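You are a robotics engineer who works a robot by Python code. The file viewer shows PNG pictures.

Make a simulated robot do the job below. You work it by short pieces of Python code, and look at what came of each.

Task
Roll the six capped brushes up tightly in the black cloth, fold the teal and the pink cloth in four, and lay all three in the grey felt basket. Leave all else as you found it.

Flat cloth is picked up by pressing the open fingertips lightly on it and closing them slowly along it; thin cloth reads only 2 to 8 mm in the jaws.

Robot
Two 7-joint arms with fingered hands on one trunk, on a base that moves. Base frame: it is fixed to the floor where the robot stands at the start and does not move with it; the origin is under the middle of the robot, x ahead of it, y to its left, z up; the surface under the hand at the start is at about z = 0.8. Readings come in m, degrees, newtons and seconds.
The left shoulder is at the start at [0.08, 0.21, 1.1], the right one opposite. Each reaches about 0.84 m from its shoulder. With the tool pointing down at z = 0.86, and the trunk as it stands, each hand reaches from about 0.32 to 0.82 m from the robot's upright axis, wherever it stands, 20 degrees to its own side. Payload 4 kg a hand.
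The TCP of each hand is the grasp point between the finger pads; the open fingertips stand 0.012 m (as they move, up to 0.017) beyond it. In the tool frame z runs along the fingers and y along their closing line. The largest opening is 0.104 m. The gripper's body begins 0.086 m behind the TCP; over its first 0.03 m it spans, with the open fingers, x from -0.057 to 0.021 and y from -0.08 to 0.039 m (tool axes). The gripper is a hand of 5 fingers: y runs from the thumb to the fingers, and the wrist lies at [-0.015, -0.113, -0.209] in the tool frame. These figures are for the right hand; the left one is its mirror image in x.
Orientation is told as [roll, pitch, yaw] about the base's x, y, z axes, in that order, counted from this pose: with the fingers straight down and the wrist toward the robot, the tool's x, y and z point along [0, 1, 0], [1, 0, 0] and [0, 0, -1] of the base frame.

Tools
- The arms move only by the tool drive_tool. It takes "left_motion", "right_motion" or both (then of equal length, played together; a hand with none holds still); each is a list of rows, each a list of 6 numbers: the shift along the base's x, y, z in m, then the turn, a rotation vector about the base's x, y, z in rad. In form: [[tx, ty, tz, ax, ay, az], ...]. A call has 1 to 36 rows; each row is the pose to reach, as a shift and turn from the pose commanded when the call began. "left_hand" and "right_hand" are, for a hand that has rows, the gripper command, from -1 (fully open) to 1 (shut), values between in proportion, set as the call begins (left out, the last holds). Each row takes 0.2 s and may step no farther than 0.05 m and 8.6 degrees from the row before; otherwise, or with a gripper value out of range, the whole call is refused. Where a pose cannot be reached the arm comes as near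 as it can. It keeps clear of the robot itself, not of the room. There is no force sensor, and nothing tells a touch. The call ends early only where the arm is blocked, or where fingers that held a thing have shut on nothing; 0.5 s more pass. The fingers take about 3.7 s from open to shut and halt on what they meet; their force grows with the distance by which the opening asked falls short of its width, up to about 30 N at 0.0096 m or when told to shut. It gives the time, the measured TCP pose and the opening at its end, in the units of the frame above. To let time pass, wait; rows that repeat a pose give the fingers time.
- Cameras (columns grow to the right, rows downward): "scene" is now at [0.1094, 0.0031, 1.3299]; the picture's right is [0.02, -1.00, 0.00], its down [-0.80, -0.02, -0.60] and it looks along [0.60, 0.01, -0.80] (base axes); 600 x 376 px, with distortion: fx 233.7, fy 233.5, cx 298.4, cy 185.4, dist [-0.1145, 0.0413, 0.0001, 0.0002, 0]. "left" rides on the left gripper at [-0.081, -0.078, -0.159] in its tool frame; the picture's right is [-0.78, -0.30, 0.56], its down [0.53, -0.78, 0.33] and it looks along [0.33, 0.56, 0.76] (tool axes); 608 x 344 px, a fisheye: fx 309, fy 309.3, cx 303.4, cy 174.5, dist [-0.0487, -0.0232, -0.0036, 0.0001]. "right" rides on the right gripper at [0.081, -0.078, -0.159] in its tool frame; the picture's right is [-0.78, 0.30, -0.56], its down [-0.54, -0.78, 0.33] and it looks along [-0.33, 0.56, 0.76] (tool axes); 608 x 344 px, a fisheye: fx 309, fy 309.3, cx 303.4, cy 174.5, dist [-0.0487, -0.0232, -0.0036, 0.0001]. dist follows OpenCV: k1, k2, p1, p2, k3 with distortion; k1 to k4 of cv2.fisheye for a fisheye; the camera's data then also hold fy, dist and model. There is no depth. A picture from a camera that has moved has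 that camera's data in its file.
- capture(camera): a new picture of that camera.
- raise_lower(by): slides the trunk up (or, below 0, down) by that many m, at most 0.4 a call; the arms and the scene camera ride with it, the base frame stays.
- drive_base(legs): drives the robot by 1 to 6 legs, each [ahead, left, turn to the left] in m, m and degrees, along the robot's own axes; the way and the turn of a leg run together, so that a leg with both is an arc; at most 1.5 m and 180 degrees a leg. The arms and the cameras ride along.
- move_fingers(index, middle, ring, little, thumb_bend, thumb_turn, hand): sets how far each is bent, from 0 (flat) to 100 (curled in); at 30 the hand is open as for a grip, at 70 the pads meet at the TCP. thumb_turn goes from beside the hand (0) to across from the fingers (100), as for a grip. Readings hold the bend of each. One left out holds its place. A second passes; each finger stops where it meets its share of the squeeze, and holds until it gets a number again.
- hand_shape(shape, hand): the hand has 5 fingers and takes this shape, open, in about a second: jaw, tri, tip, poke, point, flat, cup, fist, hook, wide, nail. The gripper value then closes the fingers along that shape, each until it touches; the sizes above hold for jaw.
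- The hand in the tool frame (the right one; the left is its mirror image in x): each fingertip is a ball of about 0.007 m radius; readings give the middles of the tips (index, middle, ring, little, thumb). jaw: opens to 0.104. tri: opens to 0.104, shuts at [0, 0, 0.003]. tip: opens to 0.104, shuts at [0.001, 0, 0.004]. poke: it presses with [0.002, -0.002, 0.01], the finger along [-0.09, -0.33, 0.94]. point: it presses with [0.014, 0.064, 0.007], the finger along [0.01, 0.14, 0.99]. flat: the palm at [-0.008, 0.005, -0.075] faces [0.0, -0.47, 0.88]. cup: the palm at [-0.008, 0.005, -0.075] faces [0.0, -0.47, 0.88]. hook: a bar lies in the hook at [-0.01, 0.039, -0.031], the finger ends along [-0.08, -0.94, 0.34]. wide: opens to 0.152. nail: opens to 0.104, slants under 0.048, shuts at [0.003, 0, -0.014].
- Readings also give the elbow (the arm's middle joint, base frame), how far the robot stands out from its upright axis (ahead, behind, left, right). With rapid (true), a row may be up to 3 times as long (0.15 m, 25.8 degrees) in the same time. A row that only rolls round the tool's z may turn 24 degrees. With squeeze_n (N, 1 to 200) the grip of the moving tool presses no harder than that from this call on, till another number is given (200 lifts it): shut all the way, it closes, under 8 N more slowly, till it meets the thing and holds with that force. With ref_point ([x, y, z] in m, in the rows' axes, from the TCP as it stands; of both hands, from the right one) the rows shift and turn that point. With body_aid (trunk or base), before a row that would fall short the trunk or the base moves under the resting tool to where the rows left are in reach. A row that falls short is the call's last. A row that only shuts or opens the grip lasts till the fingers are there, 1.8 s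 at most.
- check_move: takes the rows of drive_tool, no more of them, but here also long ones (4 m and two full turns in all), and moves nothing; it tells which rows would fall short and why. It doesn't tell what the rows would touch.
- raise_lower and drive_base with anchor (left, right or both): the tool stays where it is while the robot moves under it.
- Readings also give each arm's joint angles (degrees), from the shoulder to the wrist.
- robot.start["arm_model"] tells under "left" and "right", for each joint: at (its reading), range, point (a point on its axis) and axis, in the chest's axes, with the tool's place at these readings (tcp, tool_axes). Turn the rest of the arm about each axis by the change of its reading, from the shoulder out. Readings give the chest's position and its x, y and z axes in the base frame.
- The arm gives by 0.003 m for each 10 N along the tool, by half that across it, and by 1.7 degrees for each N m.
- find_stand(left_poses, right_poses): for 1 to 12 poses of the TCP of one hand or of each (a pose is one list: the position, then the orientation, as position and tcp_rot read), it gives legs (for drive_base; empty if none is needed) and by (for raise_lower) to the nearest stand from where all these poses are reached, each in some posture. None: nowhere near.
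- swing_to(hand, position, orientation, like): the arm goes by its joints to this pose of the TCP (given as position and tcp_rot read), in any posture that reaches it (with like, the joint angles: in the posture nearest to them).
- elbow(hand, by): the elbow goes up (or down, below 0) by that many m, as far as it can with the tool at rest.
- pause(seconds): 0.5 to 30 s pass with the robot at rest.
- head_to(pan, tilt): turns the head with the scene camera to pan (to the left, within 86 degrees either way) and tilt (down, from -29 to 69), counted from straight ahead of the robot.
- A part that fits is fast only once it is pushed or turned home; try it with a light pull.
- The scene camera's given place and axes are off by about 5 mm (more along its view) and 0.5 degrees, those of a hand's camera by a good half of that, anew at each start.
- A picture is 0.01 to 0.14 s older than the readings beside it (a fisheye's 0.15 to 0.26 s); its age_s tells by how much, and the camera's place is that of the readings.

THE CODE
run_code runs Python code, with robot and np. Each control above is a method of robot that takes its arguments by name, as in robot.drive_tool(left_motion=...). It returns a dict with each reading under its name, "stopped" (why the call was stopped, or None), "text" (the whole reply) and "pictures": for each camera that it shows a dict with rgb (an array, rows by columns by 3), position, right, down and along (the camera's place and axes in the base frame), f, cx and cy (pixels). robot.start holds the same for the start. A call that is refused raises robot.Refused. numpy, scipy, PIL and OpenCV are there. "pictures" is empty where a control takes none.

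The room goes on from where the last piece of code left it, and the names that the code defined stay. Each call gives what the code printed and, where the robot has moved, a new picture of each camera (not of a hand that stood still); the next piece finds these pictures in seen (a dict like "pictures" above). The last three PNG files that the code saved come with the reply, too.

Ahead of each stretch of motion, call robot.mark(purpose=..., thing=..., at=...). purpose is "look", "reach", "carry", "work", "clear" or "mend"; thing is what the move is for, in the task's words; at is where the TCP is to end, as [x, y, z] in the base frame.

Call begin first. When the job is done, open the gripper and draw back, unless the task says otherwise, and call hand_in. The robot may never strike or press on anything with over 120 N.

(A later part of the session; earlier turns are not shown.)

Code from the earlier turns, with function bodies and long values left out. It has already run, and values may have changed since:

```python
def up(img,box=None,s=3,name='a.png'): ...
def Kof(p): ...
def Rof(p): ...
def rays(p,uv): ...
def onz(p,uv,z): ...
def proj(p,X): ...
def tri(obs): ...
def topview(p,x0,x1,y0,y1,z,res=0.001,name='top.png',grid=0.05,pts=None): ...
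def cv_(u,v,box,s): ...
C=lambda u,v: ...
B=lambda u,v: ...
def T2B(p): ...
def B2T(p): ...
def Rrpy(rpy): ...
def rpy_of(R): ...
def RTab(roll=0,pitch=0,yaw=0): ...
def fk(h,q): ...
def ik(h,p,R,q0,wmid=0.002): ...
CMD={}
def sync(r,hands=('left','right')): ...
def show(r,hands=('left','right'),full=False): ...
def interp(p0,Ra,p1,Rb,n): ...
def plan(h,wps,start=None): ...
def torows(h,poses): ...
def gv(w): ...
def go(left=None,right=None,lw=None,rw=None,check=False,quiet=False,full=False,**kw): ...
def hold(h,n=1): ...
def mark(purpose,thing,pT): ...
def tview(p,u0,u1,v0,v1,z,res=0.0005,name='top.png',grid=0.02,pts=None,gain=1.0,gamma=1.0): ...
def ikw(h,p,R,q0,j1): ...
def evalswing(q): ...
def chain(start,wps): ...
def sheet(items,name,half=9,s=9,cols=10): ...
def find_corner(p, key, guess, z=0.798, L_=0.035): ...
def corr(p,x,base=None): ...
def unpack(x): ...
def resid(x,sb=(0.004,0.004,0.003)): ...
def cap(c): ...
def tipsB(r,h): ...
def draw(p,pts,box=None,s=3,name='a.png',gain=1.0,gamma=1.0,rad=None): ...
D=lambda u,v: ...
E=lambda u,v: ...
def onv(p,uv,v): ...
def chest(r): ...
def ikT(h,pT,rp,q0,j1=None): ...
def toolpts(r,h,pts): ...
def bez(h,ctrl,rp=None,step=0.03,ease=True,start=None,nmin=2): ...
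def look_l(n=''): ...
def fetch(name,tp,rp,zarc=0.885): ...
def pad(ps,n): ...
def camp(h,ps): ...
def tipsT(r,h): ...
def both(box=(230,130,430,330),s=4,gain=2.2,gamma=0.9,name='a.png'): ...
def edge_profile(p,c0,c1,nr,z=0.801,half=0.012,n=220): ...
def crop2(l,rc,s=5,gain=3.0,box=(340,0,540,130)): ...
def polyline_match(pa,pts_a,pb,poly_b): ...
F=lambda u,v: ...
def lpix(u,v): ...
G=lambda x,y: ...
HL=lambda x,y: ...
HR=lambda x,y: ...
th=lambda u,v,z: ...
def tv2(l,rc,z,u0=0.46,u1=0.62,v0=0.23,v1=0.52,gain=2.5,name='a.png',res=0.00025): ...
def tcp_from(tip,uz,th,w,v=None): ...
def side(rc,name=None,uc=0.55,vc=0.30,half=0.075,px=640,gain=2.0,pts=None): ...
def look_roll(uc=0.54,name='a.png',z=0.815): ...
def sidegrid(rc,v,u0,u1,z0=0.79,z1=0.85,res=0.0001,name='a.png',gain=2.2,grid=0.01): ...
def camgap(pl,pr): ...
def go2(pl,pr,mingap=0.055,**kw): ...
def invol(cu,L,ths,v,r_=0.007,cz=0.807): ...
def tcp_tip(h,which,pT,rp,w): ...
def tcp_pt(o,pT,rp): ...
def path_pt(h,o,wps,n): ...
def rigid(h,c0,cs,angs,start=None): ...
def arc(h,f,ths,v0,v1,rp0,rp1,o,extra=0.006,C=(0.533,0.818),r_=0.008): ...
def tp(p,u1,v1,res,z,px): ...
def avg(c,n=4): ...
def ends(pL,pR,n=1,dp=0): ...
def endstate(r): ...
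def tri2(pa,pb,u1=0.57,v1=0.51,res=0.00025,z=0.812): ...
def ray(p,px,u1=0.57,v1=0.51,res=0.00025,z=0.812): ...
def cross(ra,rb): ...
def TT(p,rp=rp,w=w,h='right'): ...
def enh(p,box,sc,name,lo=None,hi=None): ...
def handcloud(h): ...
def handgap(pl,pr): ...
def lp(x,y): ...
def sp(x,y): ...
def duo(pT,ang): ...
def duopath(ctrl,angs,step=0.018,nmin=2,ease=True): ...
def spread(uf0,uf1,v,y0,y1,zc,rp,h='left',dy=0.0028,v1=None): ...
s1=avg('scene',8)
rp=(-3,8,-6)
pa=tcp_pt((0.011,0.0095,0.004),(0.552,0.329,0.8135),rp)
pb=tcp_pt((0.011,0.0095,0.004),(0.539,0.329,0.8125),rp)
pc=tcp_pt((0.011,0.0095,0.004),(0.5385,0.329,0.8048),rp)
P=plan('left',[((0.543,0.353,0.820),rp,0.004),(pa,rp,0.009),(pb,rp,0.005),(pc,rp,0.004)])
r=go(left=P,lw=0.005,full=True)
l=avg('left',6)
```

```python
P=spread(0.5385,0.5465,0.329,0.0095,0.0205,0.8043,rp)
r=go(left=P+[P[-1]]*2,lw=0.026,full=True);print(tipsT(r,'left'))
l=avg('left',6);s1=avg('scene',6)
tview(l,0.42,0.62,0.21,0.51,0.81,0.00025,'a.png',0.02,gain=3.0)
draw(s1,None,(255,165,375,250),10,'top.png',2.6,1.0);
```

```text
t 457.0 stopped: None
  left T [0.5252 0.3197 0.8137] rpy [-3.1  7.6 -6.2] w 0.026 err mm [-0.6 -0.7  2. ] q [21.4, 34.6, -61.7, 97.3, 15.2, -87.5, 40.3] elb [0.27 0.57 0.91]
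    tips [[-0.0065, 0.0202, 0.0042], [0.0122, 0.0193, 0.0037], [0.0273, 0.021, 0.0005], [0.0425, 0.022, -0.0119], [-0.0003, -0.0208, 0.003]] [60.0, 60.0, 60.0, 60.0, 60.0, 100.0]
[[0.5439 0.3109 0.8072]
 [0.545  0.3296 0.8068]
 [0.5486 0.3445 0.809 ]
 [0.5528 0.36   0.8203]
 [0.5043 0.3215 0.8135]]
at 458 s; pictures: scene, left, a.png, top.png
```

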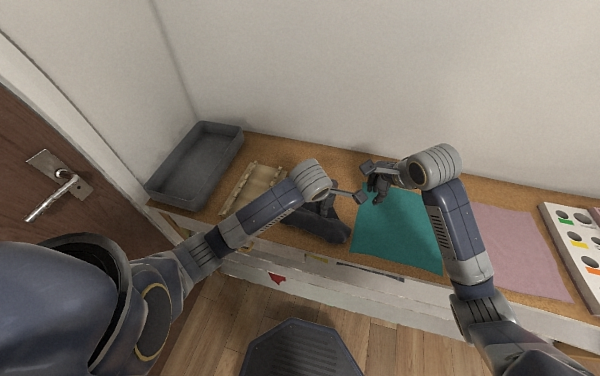

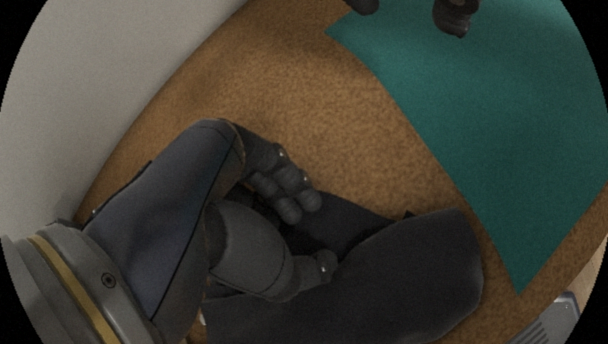

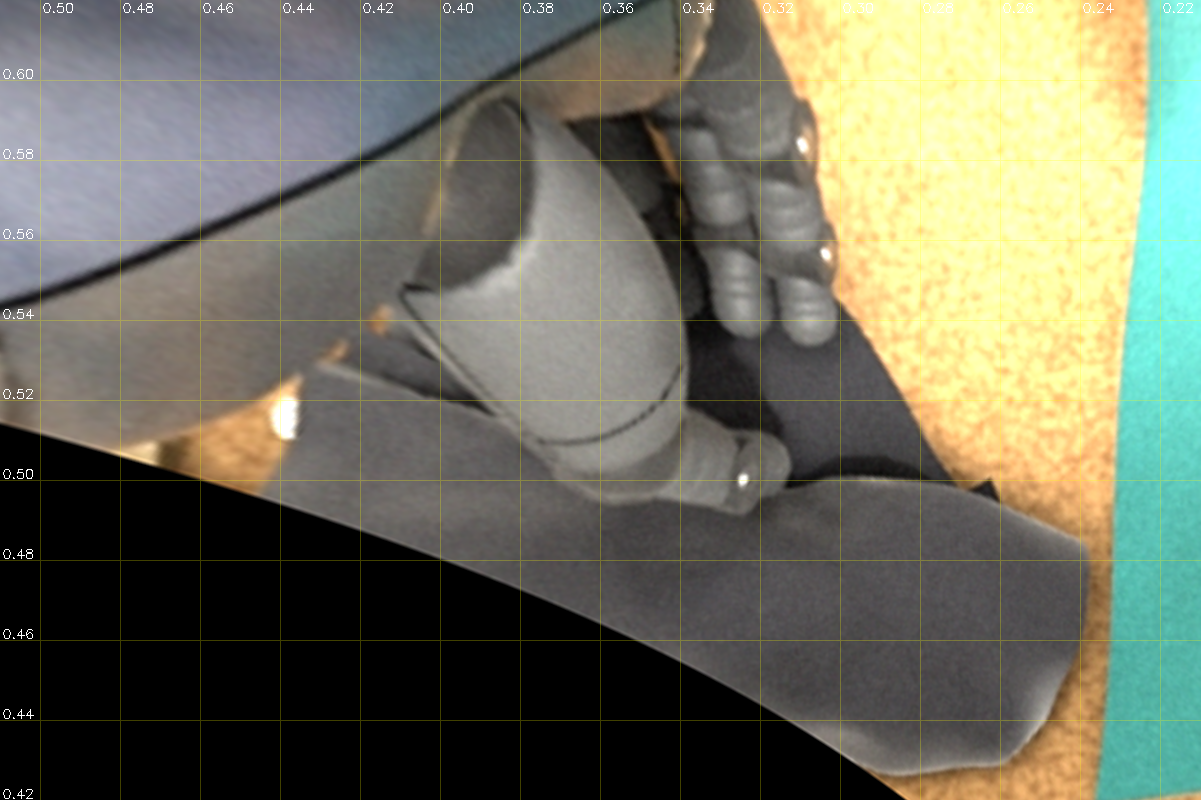

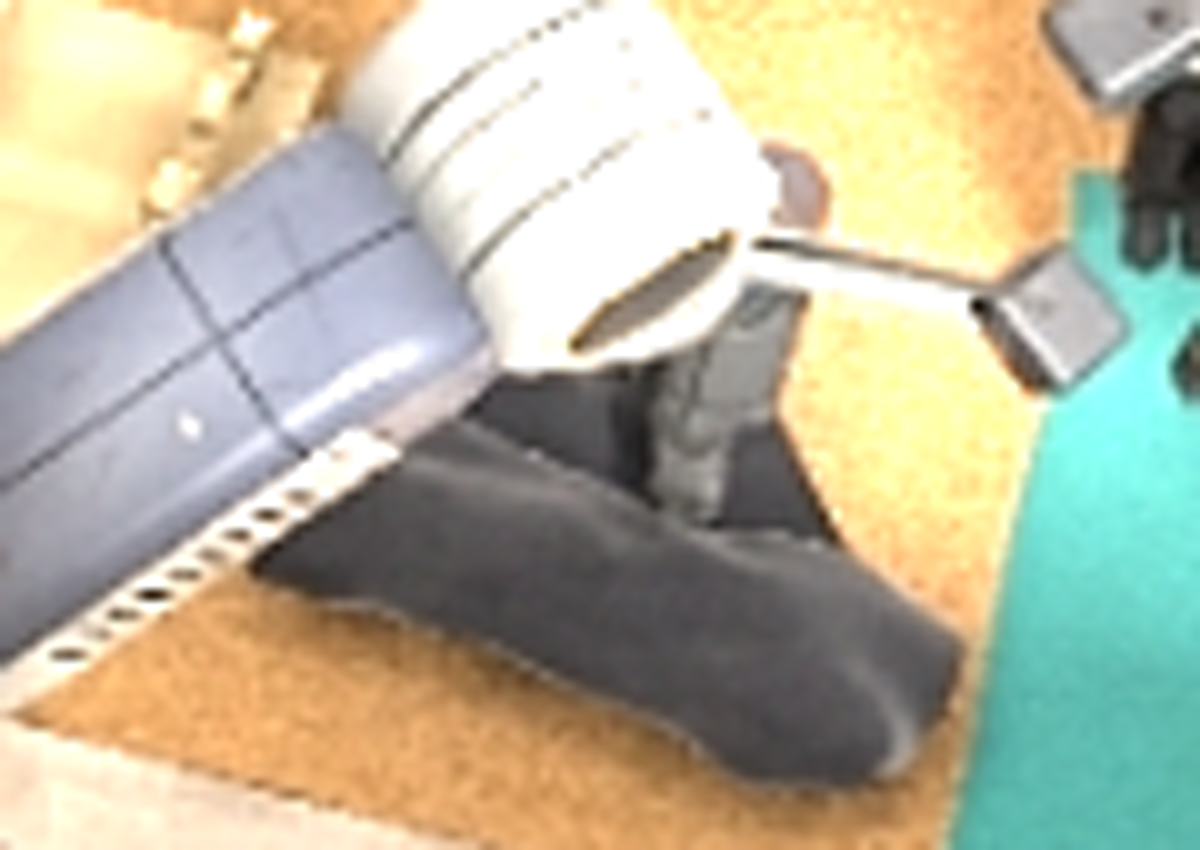

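```python
mark('work','black cloth roll',(0.538,0.32,0.814))
P=spread(0.5465,0.5705,0.329,0.0205,0.0315,0.8043,rp)
r=go(left=P+[P[-1]]*2,lw=0.048,full=True);print(tipsT(r,'left'))
l=avg('left',6);s1=avg('scene',6)
tview(l,0.42,0.62,0.21,0.51,0.81,0.00025,'a.png',0.02,gain=3.0)
draw(s1,None,(255,165,375,250),10,'top.png',2.6,1.0);
```

```text
t 459.3 stopped: None
  left T [0.5392 0.3205 0.8149] rpy [-3.   7.4 -6.3] w 0.0467 err mm [ 0.2 -1.   1.7] q [20.3, 36.4, -60.4, 94.7, 16.4, -86.4, 39.6] elb [0.28 0.57 0.91]
    tips [[-0.0049, 0.0309, 0.0037], [0.0106, 0.0305, 0.0042], [0.028, 0.0322, 0.0002], [0.0432, 0.033, -0.0122], [-0.0004, -0.0308, 0.0033]] [52.0, 52.0, 51.0, 52.0, 52.0, 100.0]
[[0.5687 0.3121 0.8075]
 [0.5698 0.3276 0.8063]
 [0.5738 0.3448 0.8091]
 [0.5778 0.3603 0.8205]
 [0.5084 0.3233 0.8156]]
at 459 s; pictures: scene, left, a.png, top.png
```

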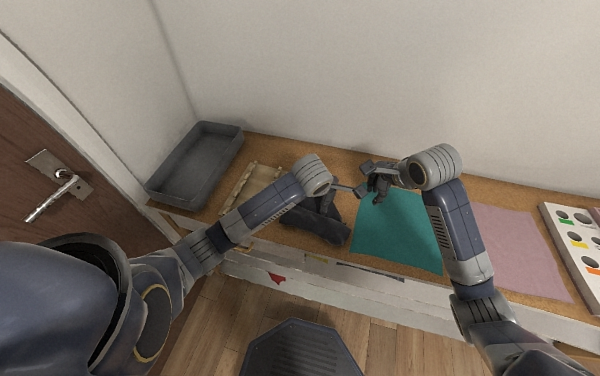

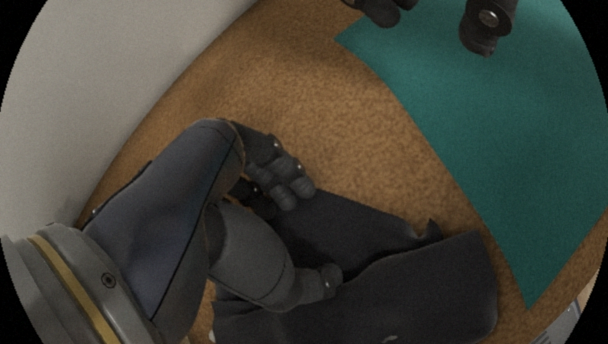

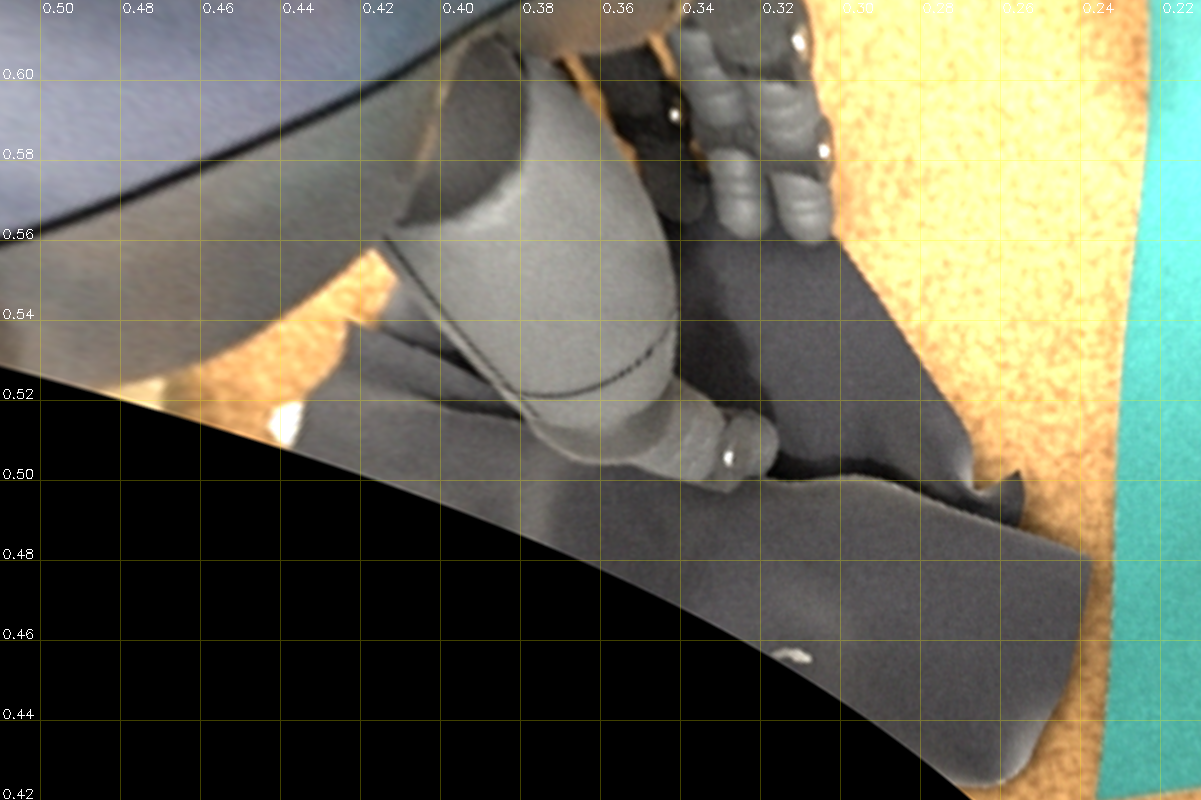

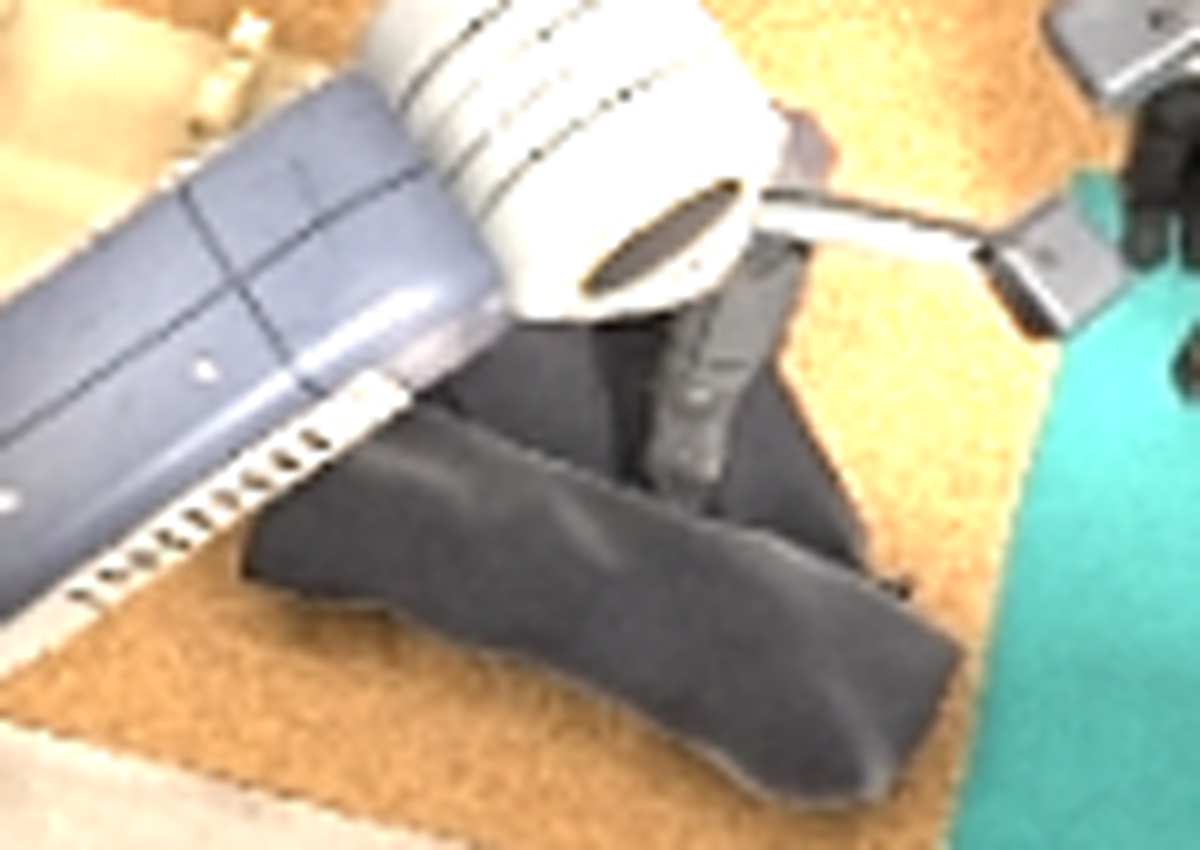

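```python
pT=(0.535,0.52,0.878);rp_=(0,-22,-78)
mark('reach','brush',(0.515,0.45,0.84))
P=plan('left',[((0.541,0.321,0.83),None,0.008)])
P+=bez('left',[(0.545,0.34,0.87),(0.54,0.45,0.885),pT],rp_,step=0.026,start=P[-1])
print(handgap(P,[CMD['right']]).round(3))
go(left=P,check=True)
r=go(left=P,lw=0.06)
l=avg('left',10);s1=avg('scene',6);rc=avg('right',6);print(B2T(l['position']))
tview(rc,0.41,0.61,0.21,0.51,0.81,0.00025,'top.png',0.02,gain=3.0)
tview(l,0.41,0.61,0.23,0.53,0.81,0.00025,'a.png',0.02,gain=3.0)
side(l,'b.png',0.50,0.45,0.055,1000,4);
```

```text
[0.028 0.022 0.017 0.011 0.011 0.023 0.049 0.084 0.119 0.14  0.162 0.184 0.203 0.214 0.224 0.231]
16 rows every row is in reach
left fingertips at the last pose, as now bent (base frame): [[0.591, 0.419, 0.886], [0.608, 0.42, 0.886], [0.625, 0.422, 0.89], [0.64, 0.427, 0.902], [0.592, 0.478, 0.863]]
t 463.1 stopped: None
  left T [0.5343 0.5199 0.8779] rpy [ -0.2 -22.1 -78.3] w 0.0601 err mm [-0.7 -0.1 -0.1] q [55.4, 45.1, -47.1, 72.7, 91.9, -95.7, -76.5] elb [0.23 0.66 0.94]
[0.4305 0.6311 0.9939]
at 463 s; pictures: scene, left, top.png, a.png, b.png
```

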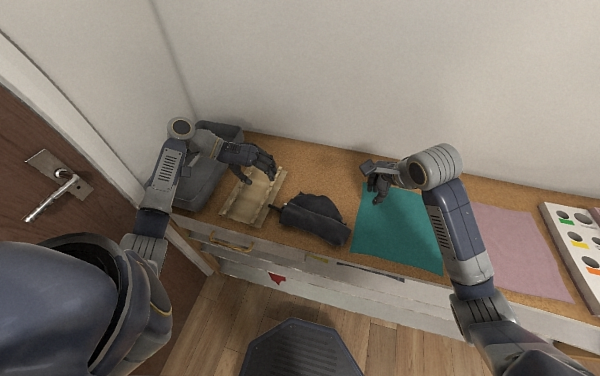

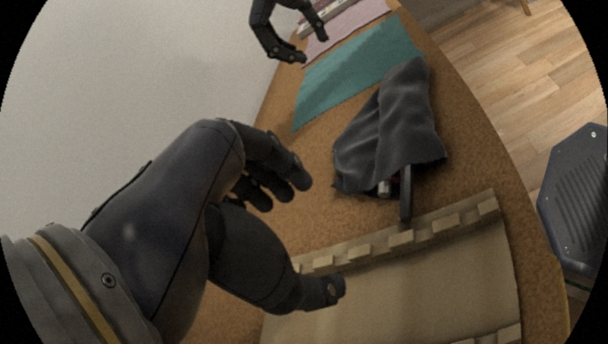

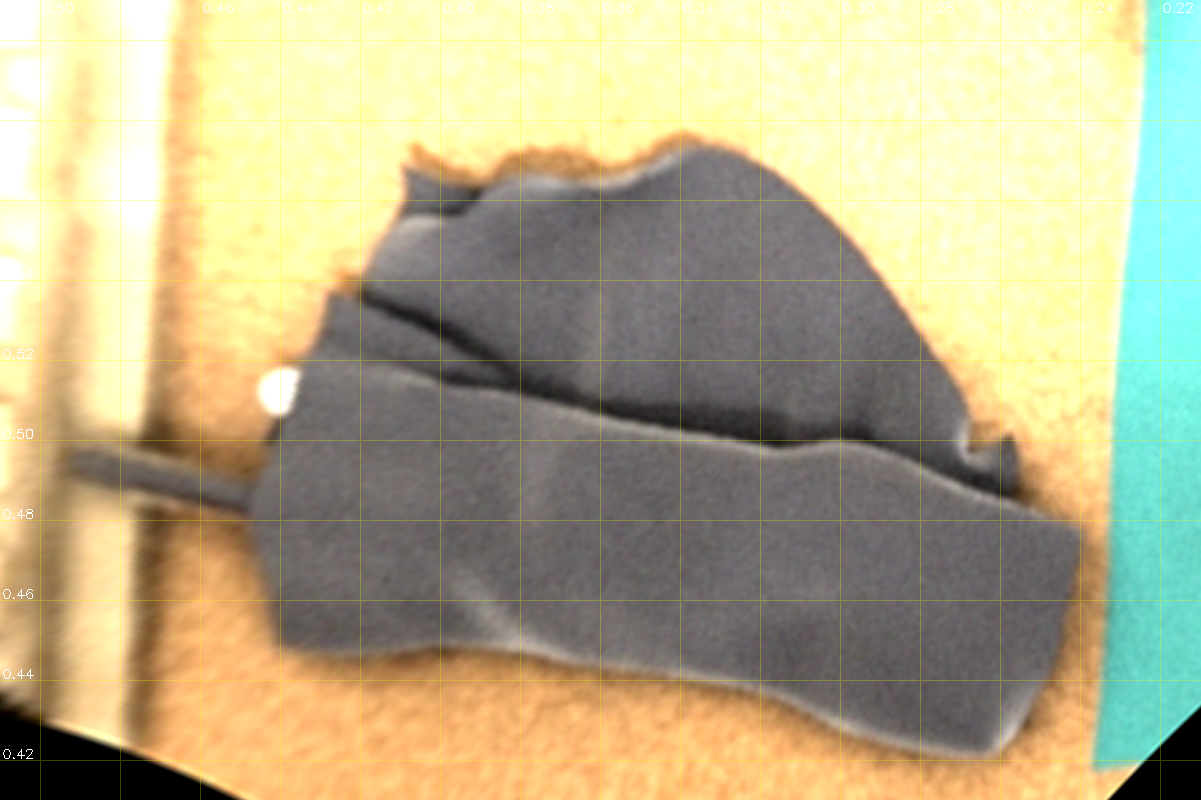

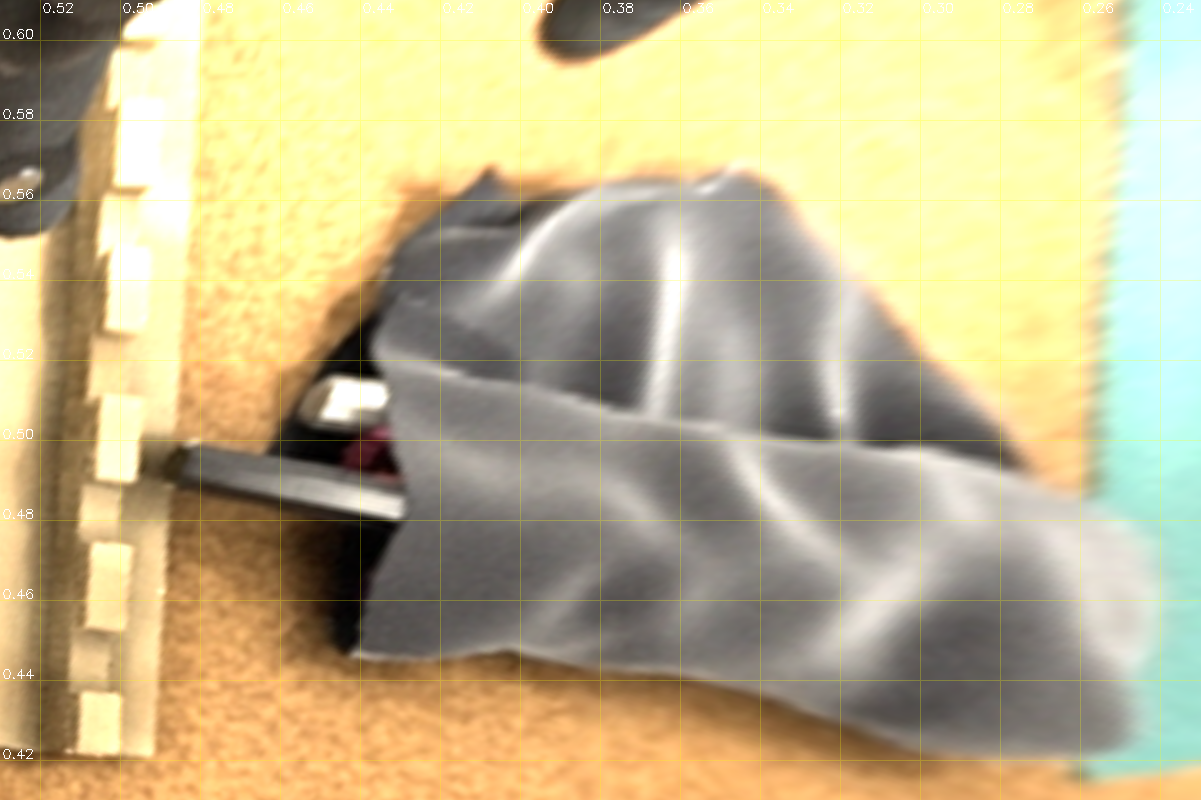

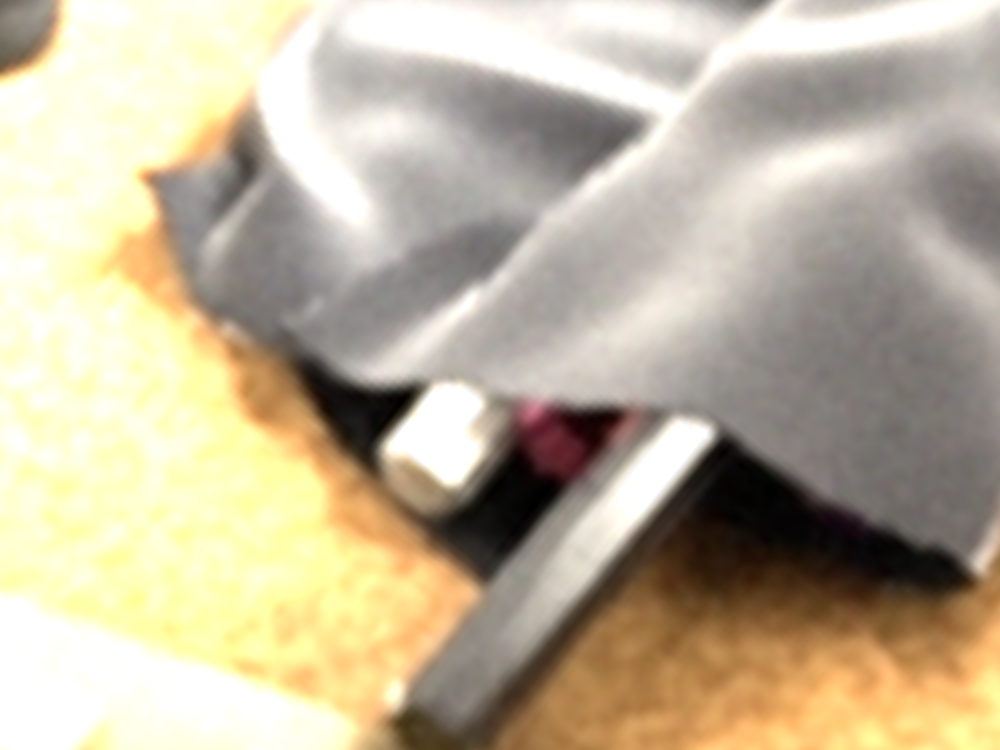

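```python
_go=go
def go(left=None,right=None,mingap=0.02,**kw):
    if not kw.get('check'):
        g=handgap(left if left is not None else [CMD['left']],right if right is not None else [CMD['right']]).min()
        if g<mingap: raise RuntimeError('hands too close %.3f'%g)
    return _go(left=left,right=right,**kw)
X,e=tri([(l,tp(l,0.61,0.53,0.00025,0.81,(185,462))),(rc,tp(rc,0.61,0.51,0.00025,0.81,(72,460)))]);print(B2T(X),e)
X,e=tri([(l,tp(l,0.61,0.53,0.00025,0.81,(318,400))),(rc,tp(rc,0.61,0.51,0.00025,0.81,(262,390)))]);print(B2T(X),e)
om=(0.011,0.0385,0.0043)
rp=(0,3,-92)
pa=tcp_pt(om,(0.4935,0.4955,0.835),rp)
mark('reach','brush',tcp_pt(om,(0.4935,0.4955,0.8135),rp))
P=bez('left',[(0.50,0.533,0.872),pa],rp,step=0.015)
r=go(left=P,lw=0.062);print(tipsT(r,'left'))
l=avg('left',8);rc=avg('right',6)
draw(l,None,(220,120,420,300),6,'a.png',2.0,0.9)
side(rc,'b.png',0.49,0.49,0.05,900,2.0);
```

```text
[0.4938 0.4874 0.8146] [0.0008300636528433911, 0.0008300636528436915]
[0.5123 0.4469 0.8064] [0.0007414853768048233, 0.0007414853768046729]
t 464.9 stopped: None
  left T [0.4835 0.5344 0.841 ] rpy [ -0.2   2.7 -92.2] w 0.0615 err mm [-0.4  0.3 -0.3] q [57.7, 47.5, -59.7, 84.4, 77.1, -102.4, -76.5] elb [0.22 0.68 0.95]
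[[0.476  0.4967 0.8348]
 [0.4931 0.4961 0.8349]
 [0.5104 0.4948 0.8392]
 [0.5251 0.4925 0.8508]
 [0.4851 0.5726 0.84  ]]
at 465 s; pictures: scene, left, a.png, b.png
```

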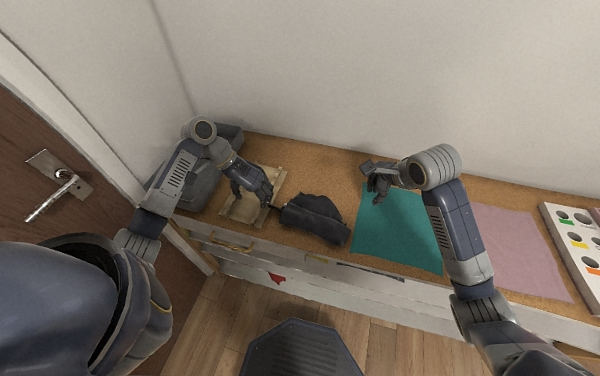

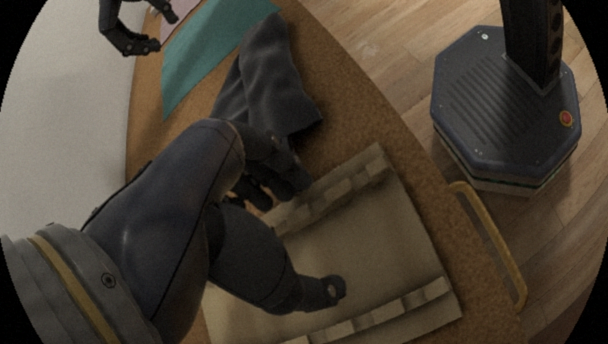

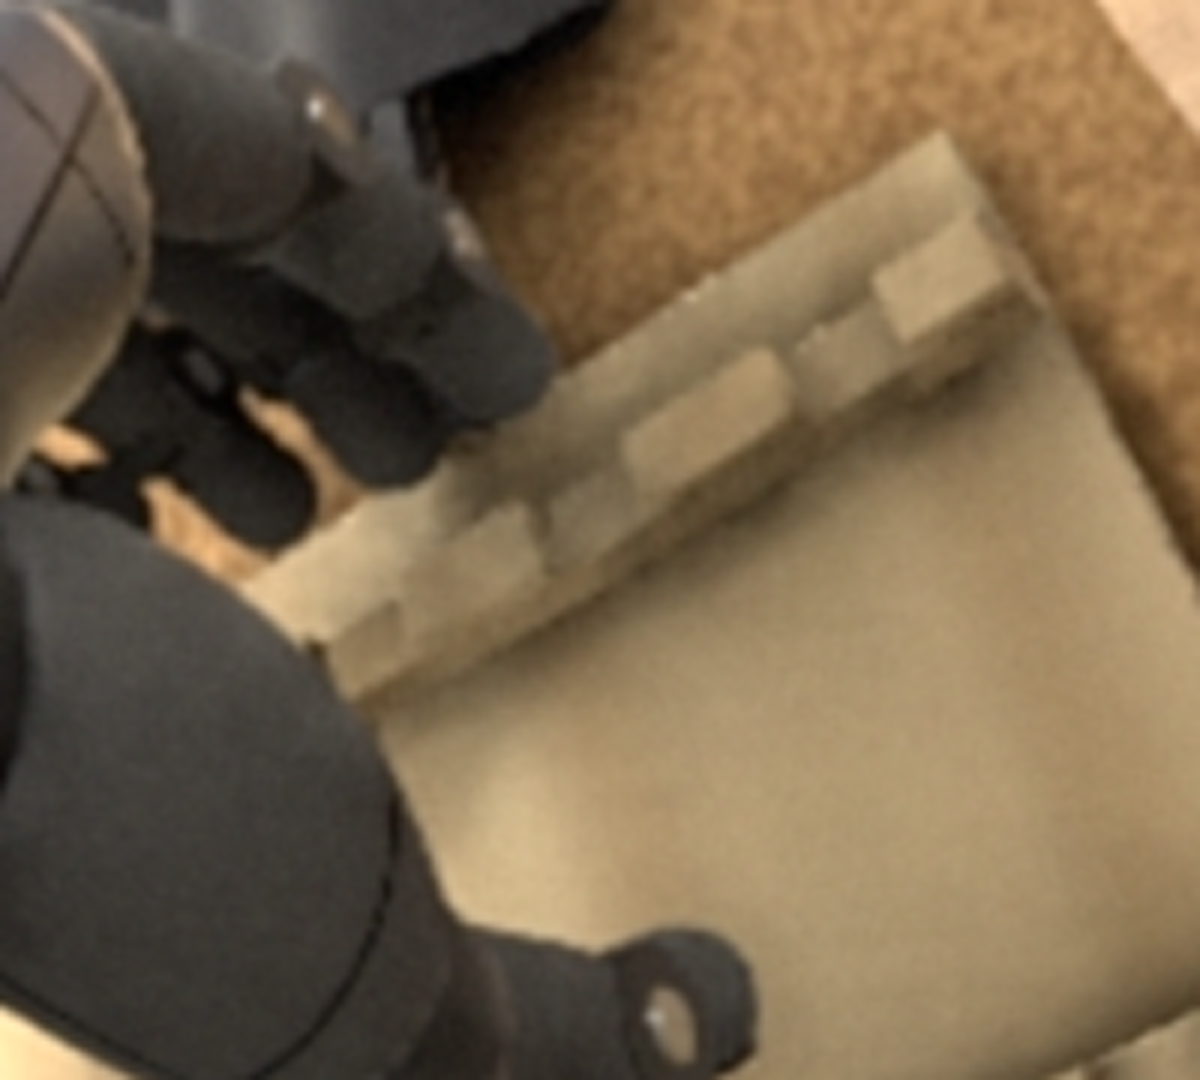

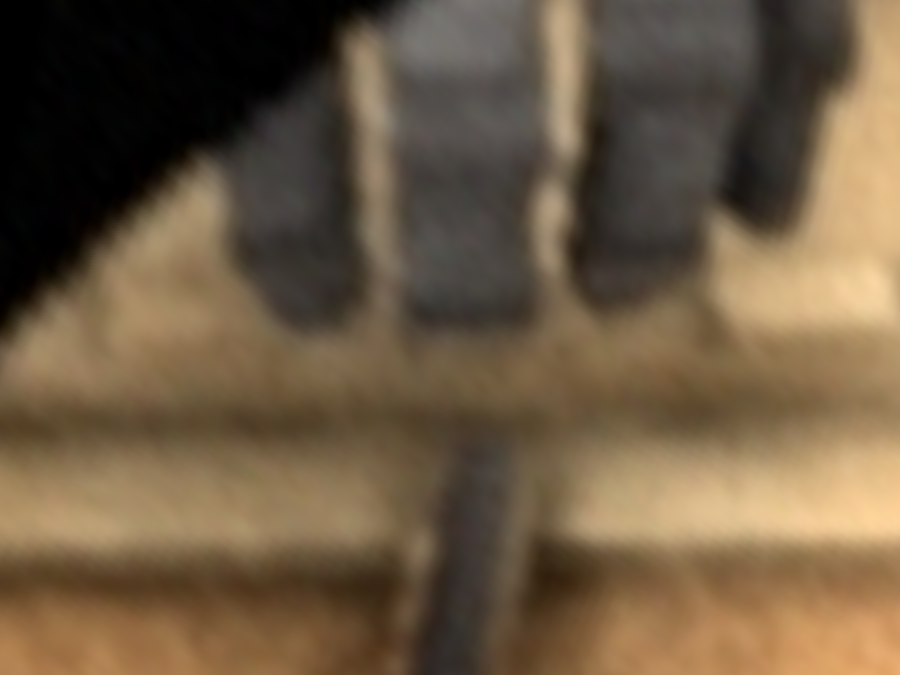

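```python
mark('mend','brush',tcp_pt(om,(0.486,0.452,0.8145),(0,3,-81)))
P=plan('left',[(tcp_pt(om,(0.4945,0.4955,0.82),rp),rp,0.008),(tcp_pt(om,(0.4945,0.4955,0.814),rp),rp,0.004),
   (tcp_pt(om,(0.492,0.482,0.814),rp),rp,0.006),(tcp_pt(om,(0.486,0.453,0.8145),(0,3,-81)),(0,3,-81),0.007)])
r=go(left=P);print(tipsT(r,'left'))
l=avg('left',8);rc=avg('right',6)
tview(rc,0.41,0.61,0.21,0.51,0.81,0.00025,'top.png',0.02,gain=3.0)
draw(l,None,(200,40,400,240),5,'a.png',3.0,0.9);
```

```text
t 467.8 stopped: None
  left T [0.4686 0.4885 0.8214] rpy [  0.    2.7 -81.2] w 0.0618 err mm [-0.5 -0.6  0.6] q [60.1, 37.7, -62.5, 94.6, 67.8, -96.6, -63.7] elb [0.2  0.65 0.92]
[[0.4685 0.45   0.8152]
 [0.4852 0.4512 0.8147]
 [0.5026 0.4548 0.8197]
 [0.5175 0.4553 0.8313]
 [0.463  0.5263 0.8204]]
at 468 s; pictures: scene, left, top.png, a.png
```

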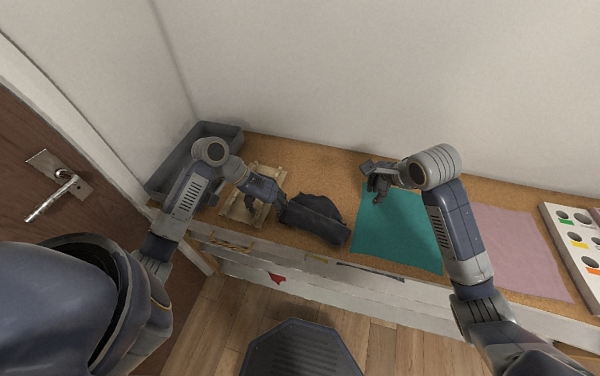

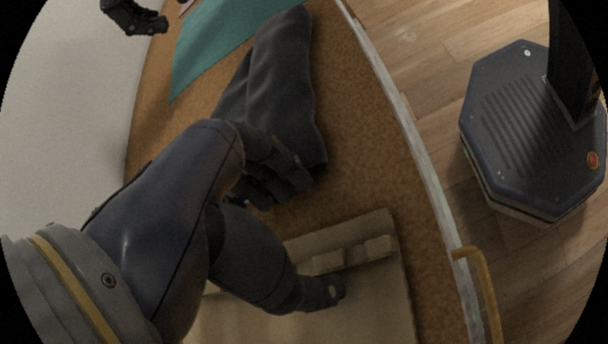

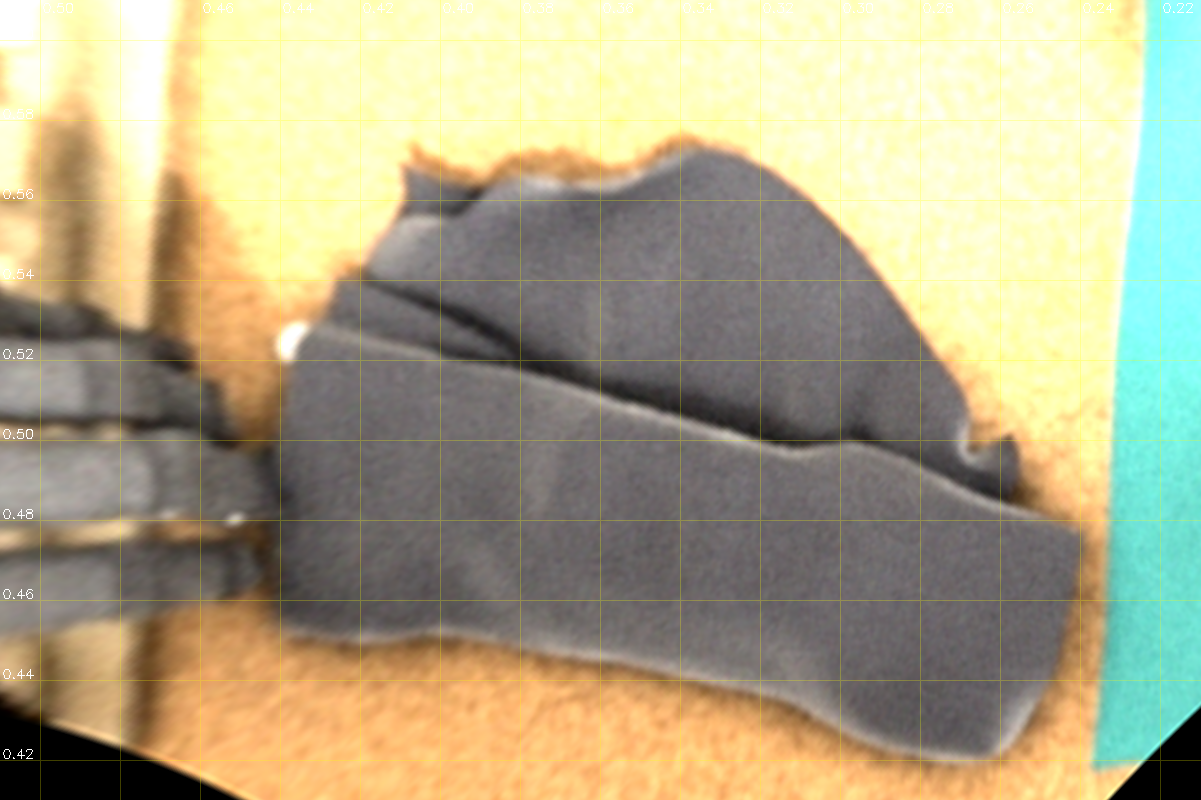

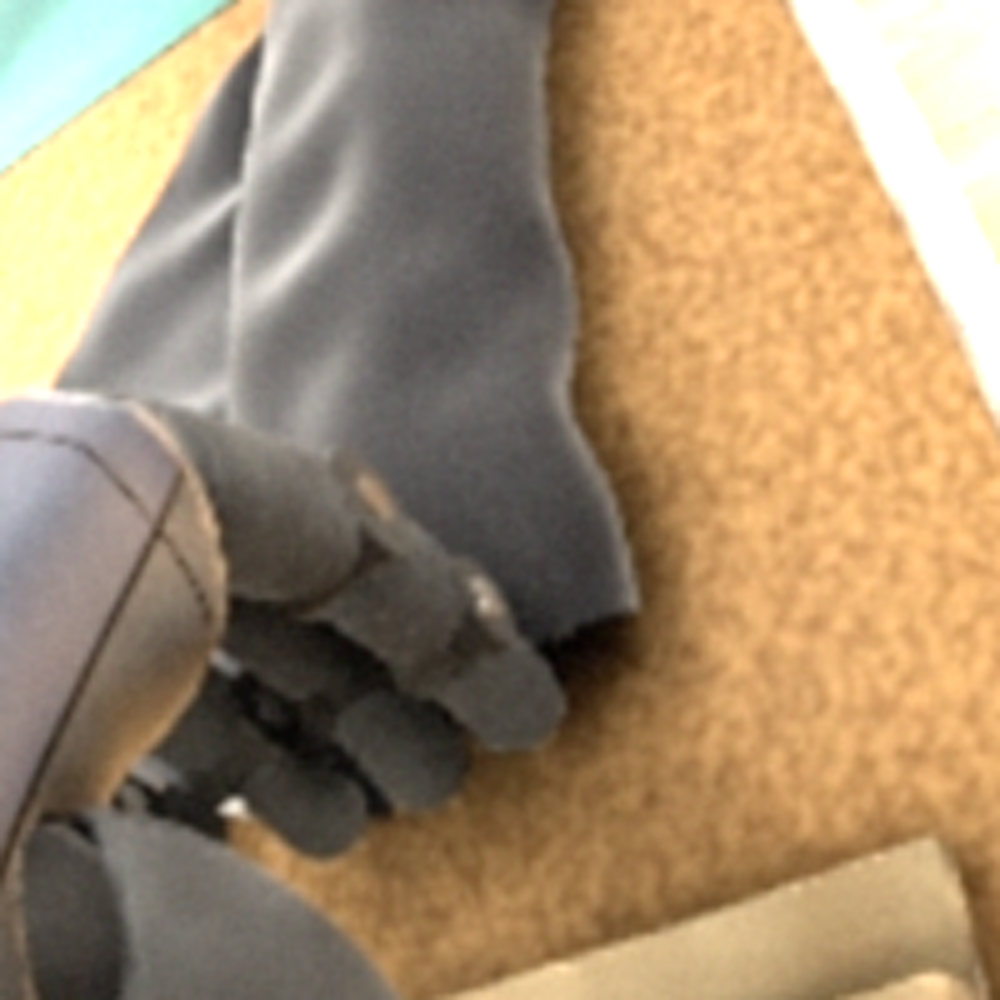

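```python
om=(0.011,0.0525,0.0043);rp=(2,0.5,-76)
mark('mend','brush',tcp_pt(om,(0.501,0.438,0.8135),rp))
P=plan('left',[(tcp_pt(om,(0.488,0.464,0.8155),rp),rp,0.006),(tcp_pt(om,(0.506,0.461,0.8135),rp),rp,0.007),(tcp_pt(om,(0.501,0.439,0.8125),rp),rp,0.005)])
r=go(left=P,lw=0.09);print(tipsT(r,'left'))
P=plan('left',[(tcp_pt(om,(0.507,0.466,0.817),rp),rp,0.007)])
P+=bez('left',[(0.51,0.525,0.875),(0.555,0.47,0.88)],(-4,-4,-40),step=0.018,start=P[-1])
mark('reach','black cloth tail',(0.565,0.41,0.812))
r=go(left=P[:4],quiet=True)
r=go(left=P[4:],lw=0.04)
l=avg('left',8);rc=avg('right',6);print(B2T(l['position']))
tview(rc,0.41,0.61,0.21,0.51,0.81,0.00025,'top.png',0.02,gain=3.0)
tview(l,0.41,0.61,0.21,0.51,0.81,0.00025,'a.png',0.02,gain=3.0);
```

```text
t 470.7 stopped: None
  left T [0.4774 0.4868 0.8173] rpy [  2.    0.4 -76.1] w 0.0919 err mm [-0.1 -0.4  0.4] q [62.4, 35.1, -62.7, 95.7, 66.1, -92.7, -62.6] elb [0.18 0.64 0.91]
[[0.4841 0.4349 0.813 ]
 [0.5002 0.4394 0.813 ]
 [0.5177 0.4431 0.8174]
 [0.5303 0.4477 0.8343]
 [0.4643 0.5381 0.8144]]
t 474.6 stopped: None
  left T [0.5552 0.4693 0.8807] rpy [ -4.   -4.1 -40.2] w 0.0406 err mm [ 0.2 -0.7  0.7] q [51.3, 40.6, -53.7, 96.8, 56.9, -81.8, -21.8] elb [0.23 0.65 0.92]
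[0.4436 0.4736 1.0361]
at 475 s; pictures: scene, left, top.png, a.png
```

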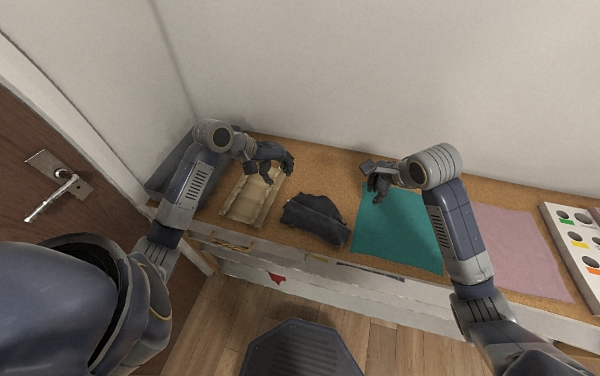

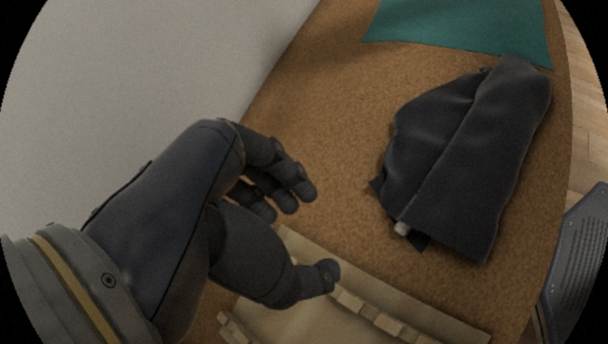

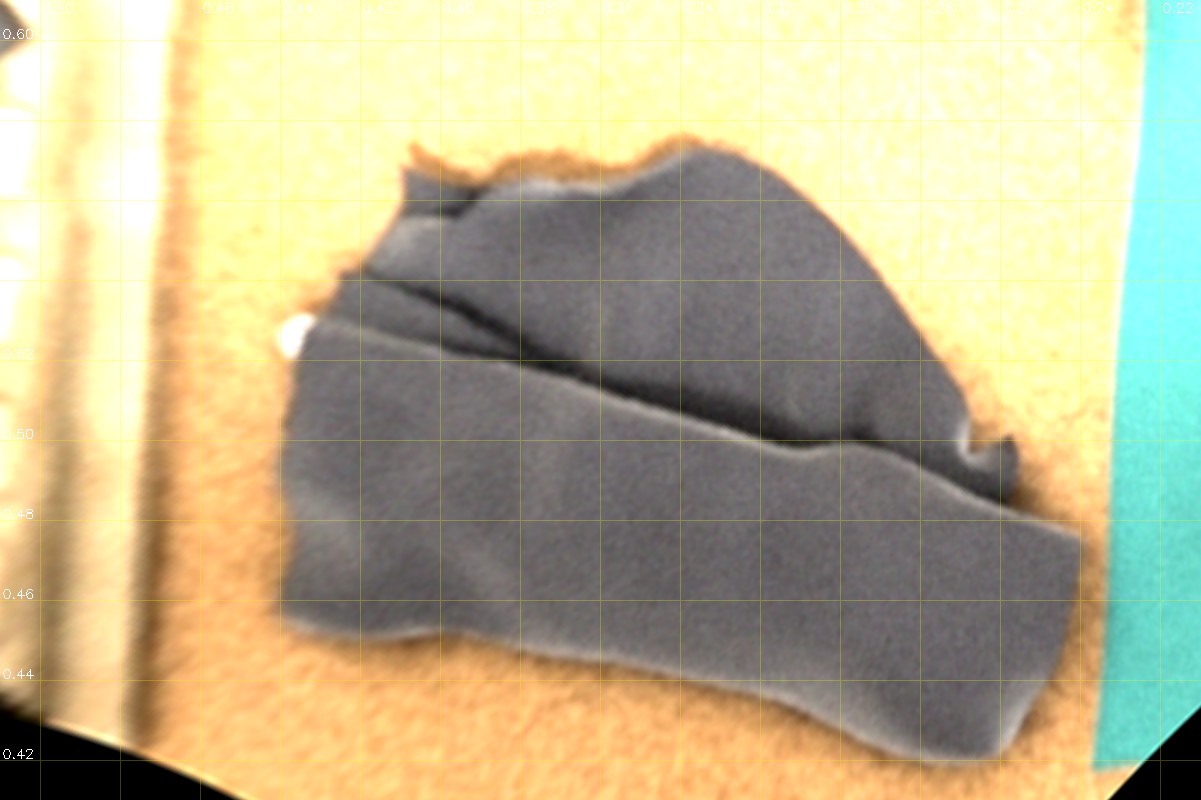

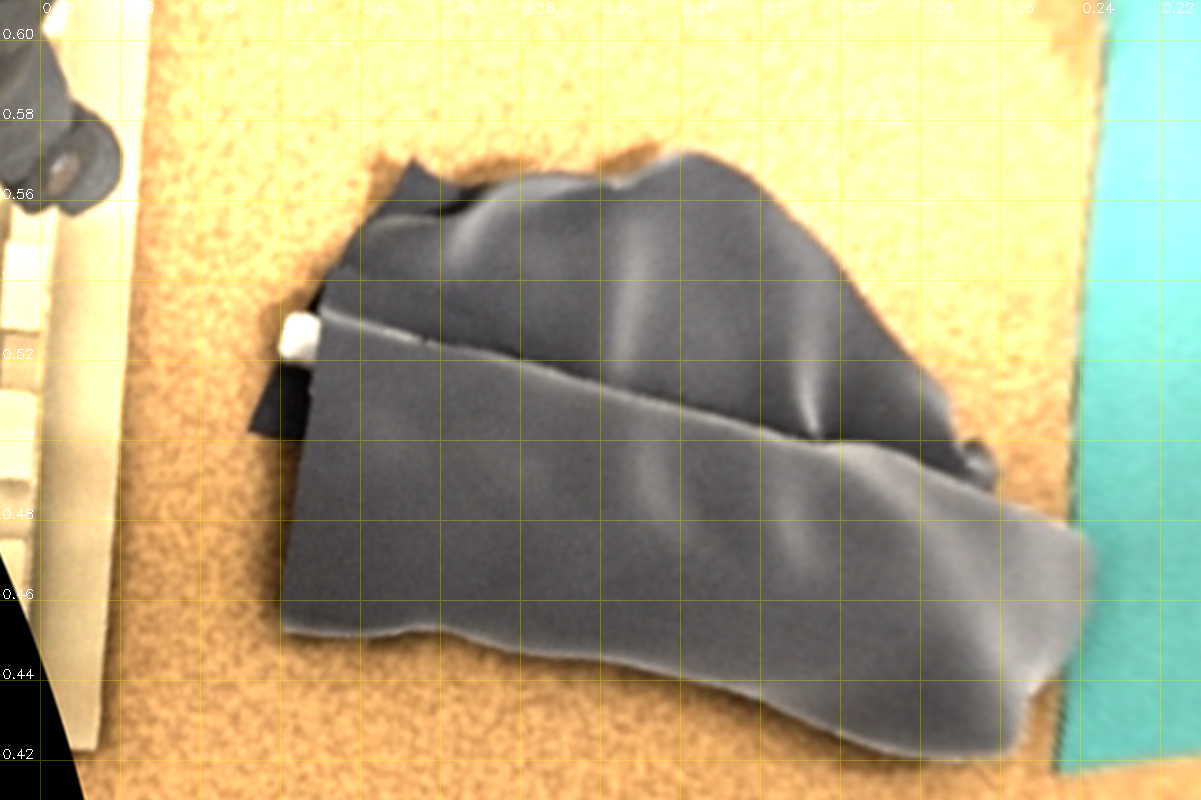

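```python
rp=(0,-25,-70);w=0.06
def TL(p,rp=rp,w=w): return tcp_tip('left','t',p,rp,w)
mark('mend','brush',TL((0.5235,0.4335,0.8115)))
P=bez('left',[TL((0.53,0.46,0.86)),TL((0.5295,0.456,0.8125))],rp,step=0.016)
P+=plan('left',[(TL((0.5288,0.453,0.8112)),rp,0.005),(TL((0.5235,0.4335,0.8112)),rp,0.005),(TL((0.526,0.449,0.8125)),rp,0.008),(TL((0.5095,0.4425,0.8125)),rp,0.009)],start=P[-1])
go(left=P,check=True)
r=go(left=P,lw=w);print(tipsT(r,'left'))
l=avg('left',8);rc=avg('right',6);print(B2T(l['position']))
tview(rc,0.41,0.61,0.21,0.51,0.81,0.00025,'top.png',0.02,gain=3.0)
side(l,'a.png',0.50,0.44,0.06,1000,4);
```

```text
17 rows every row is in reach
left fingertips at the last pose, as now bent (base frame): [[0.567, 0.316, 0.839], [0.584, 0.32, 0.839], [0.6, 0.324, 0.842], [0.614, 0.331, 0.855], [0.562, 0.367, 0.817]]
t 478.6 stopped: None
  left T [0.5212 0.4111 0.8313] rpy [  0.  -25.1 -70.3] w 0.0584 err mm [ 0.3 -0.3  0. ] q [55.8, 26.9, -54.0, 87.4, 80.1, -79.6, -69.3] elb [0.18 0.6  0.89]
[[0.5268 0.3762 0.8433]
 [0.543  0.3809 0.843 ]
 [0.5596 0.3877 0.846 ]
 [0.5725 0.3969 0.859 ]
 [0.5099 0.4429 0.8124]]
[0.4005 0.5122 0.9402]
at 479 s; pictures: scene, left, top.png, a.png
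```

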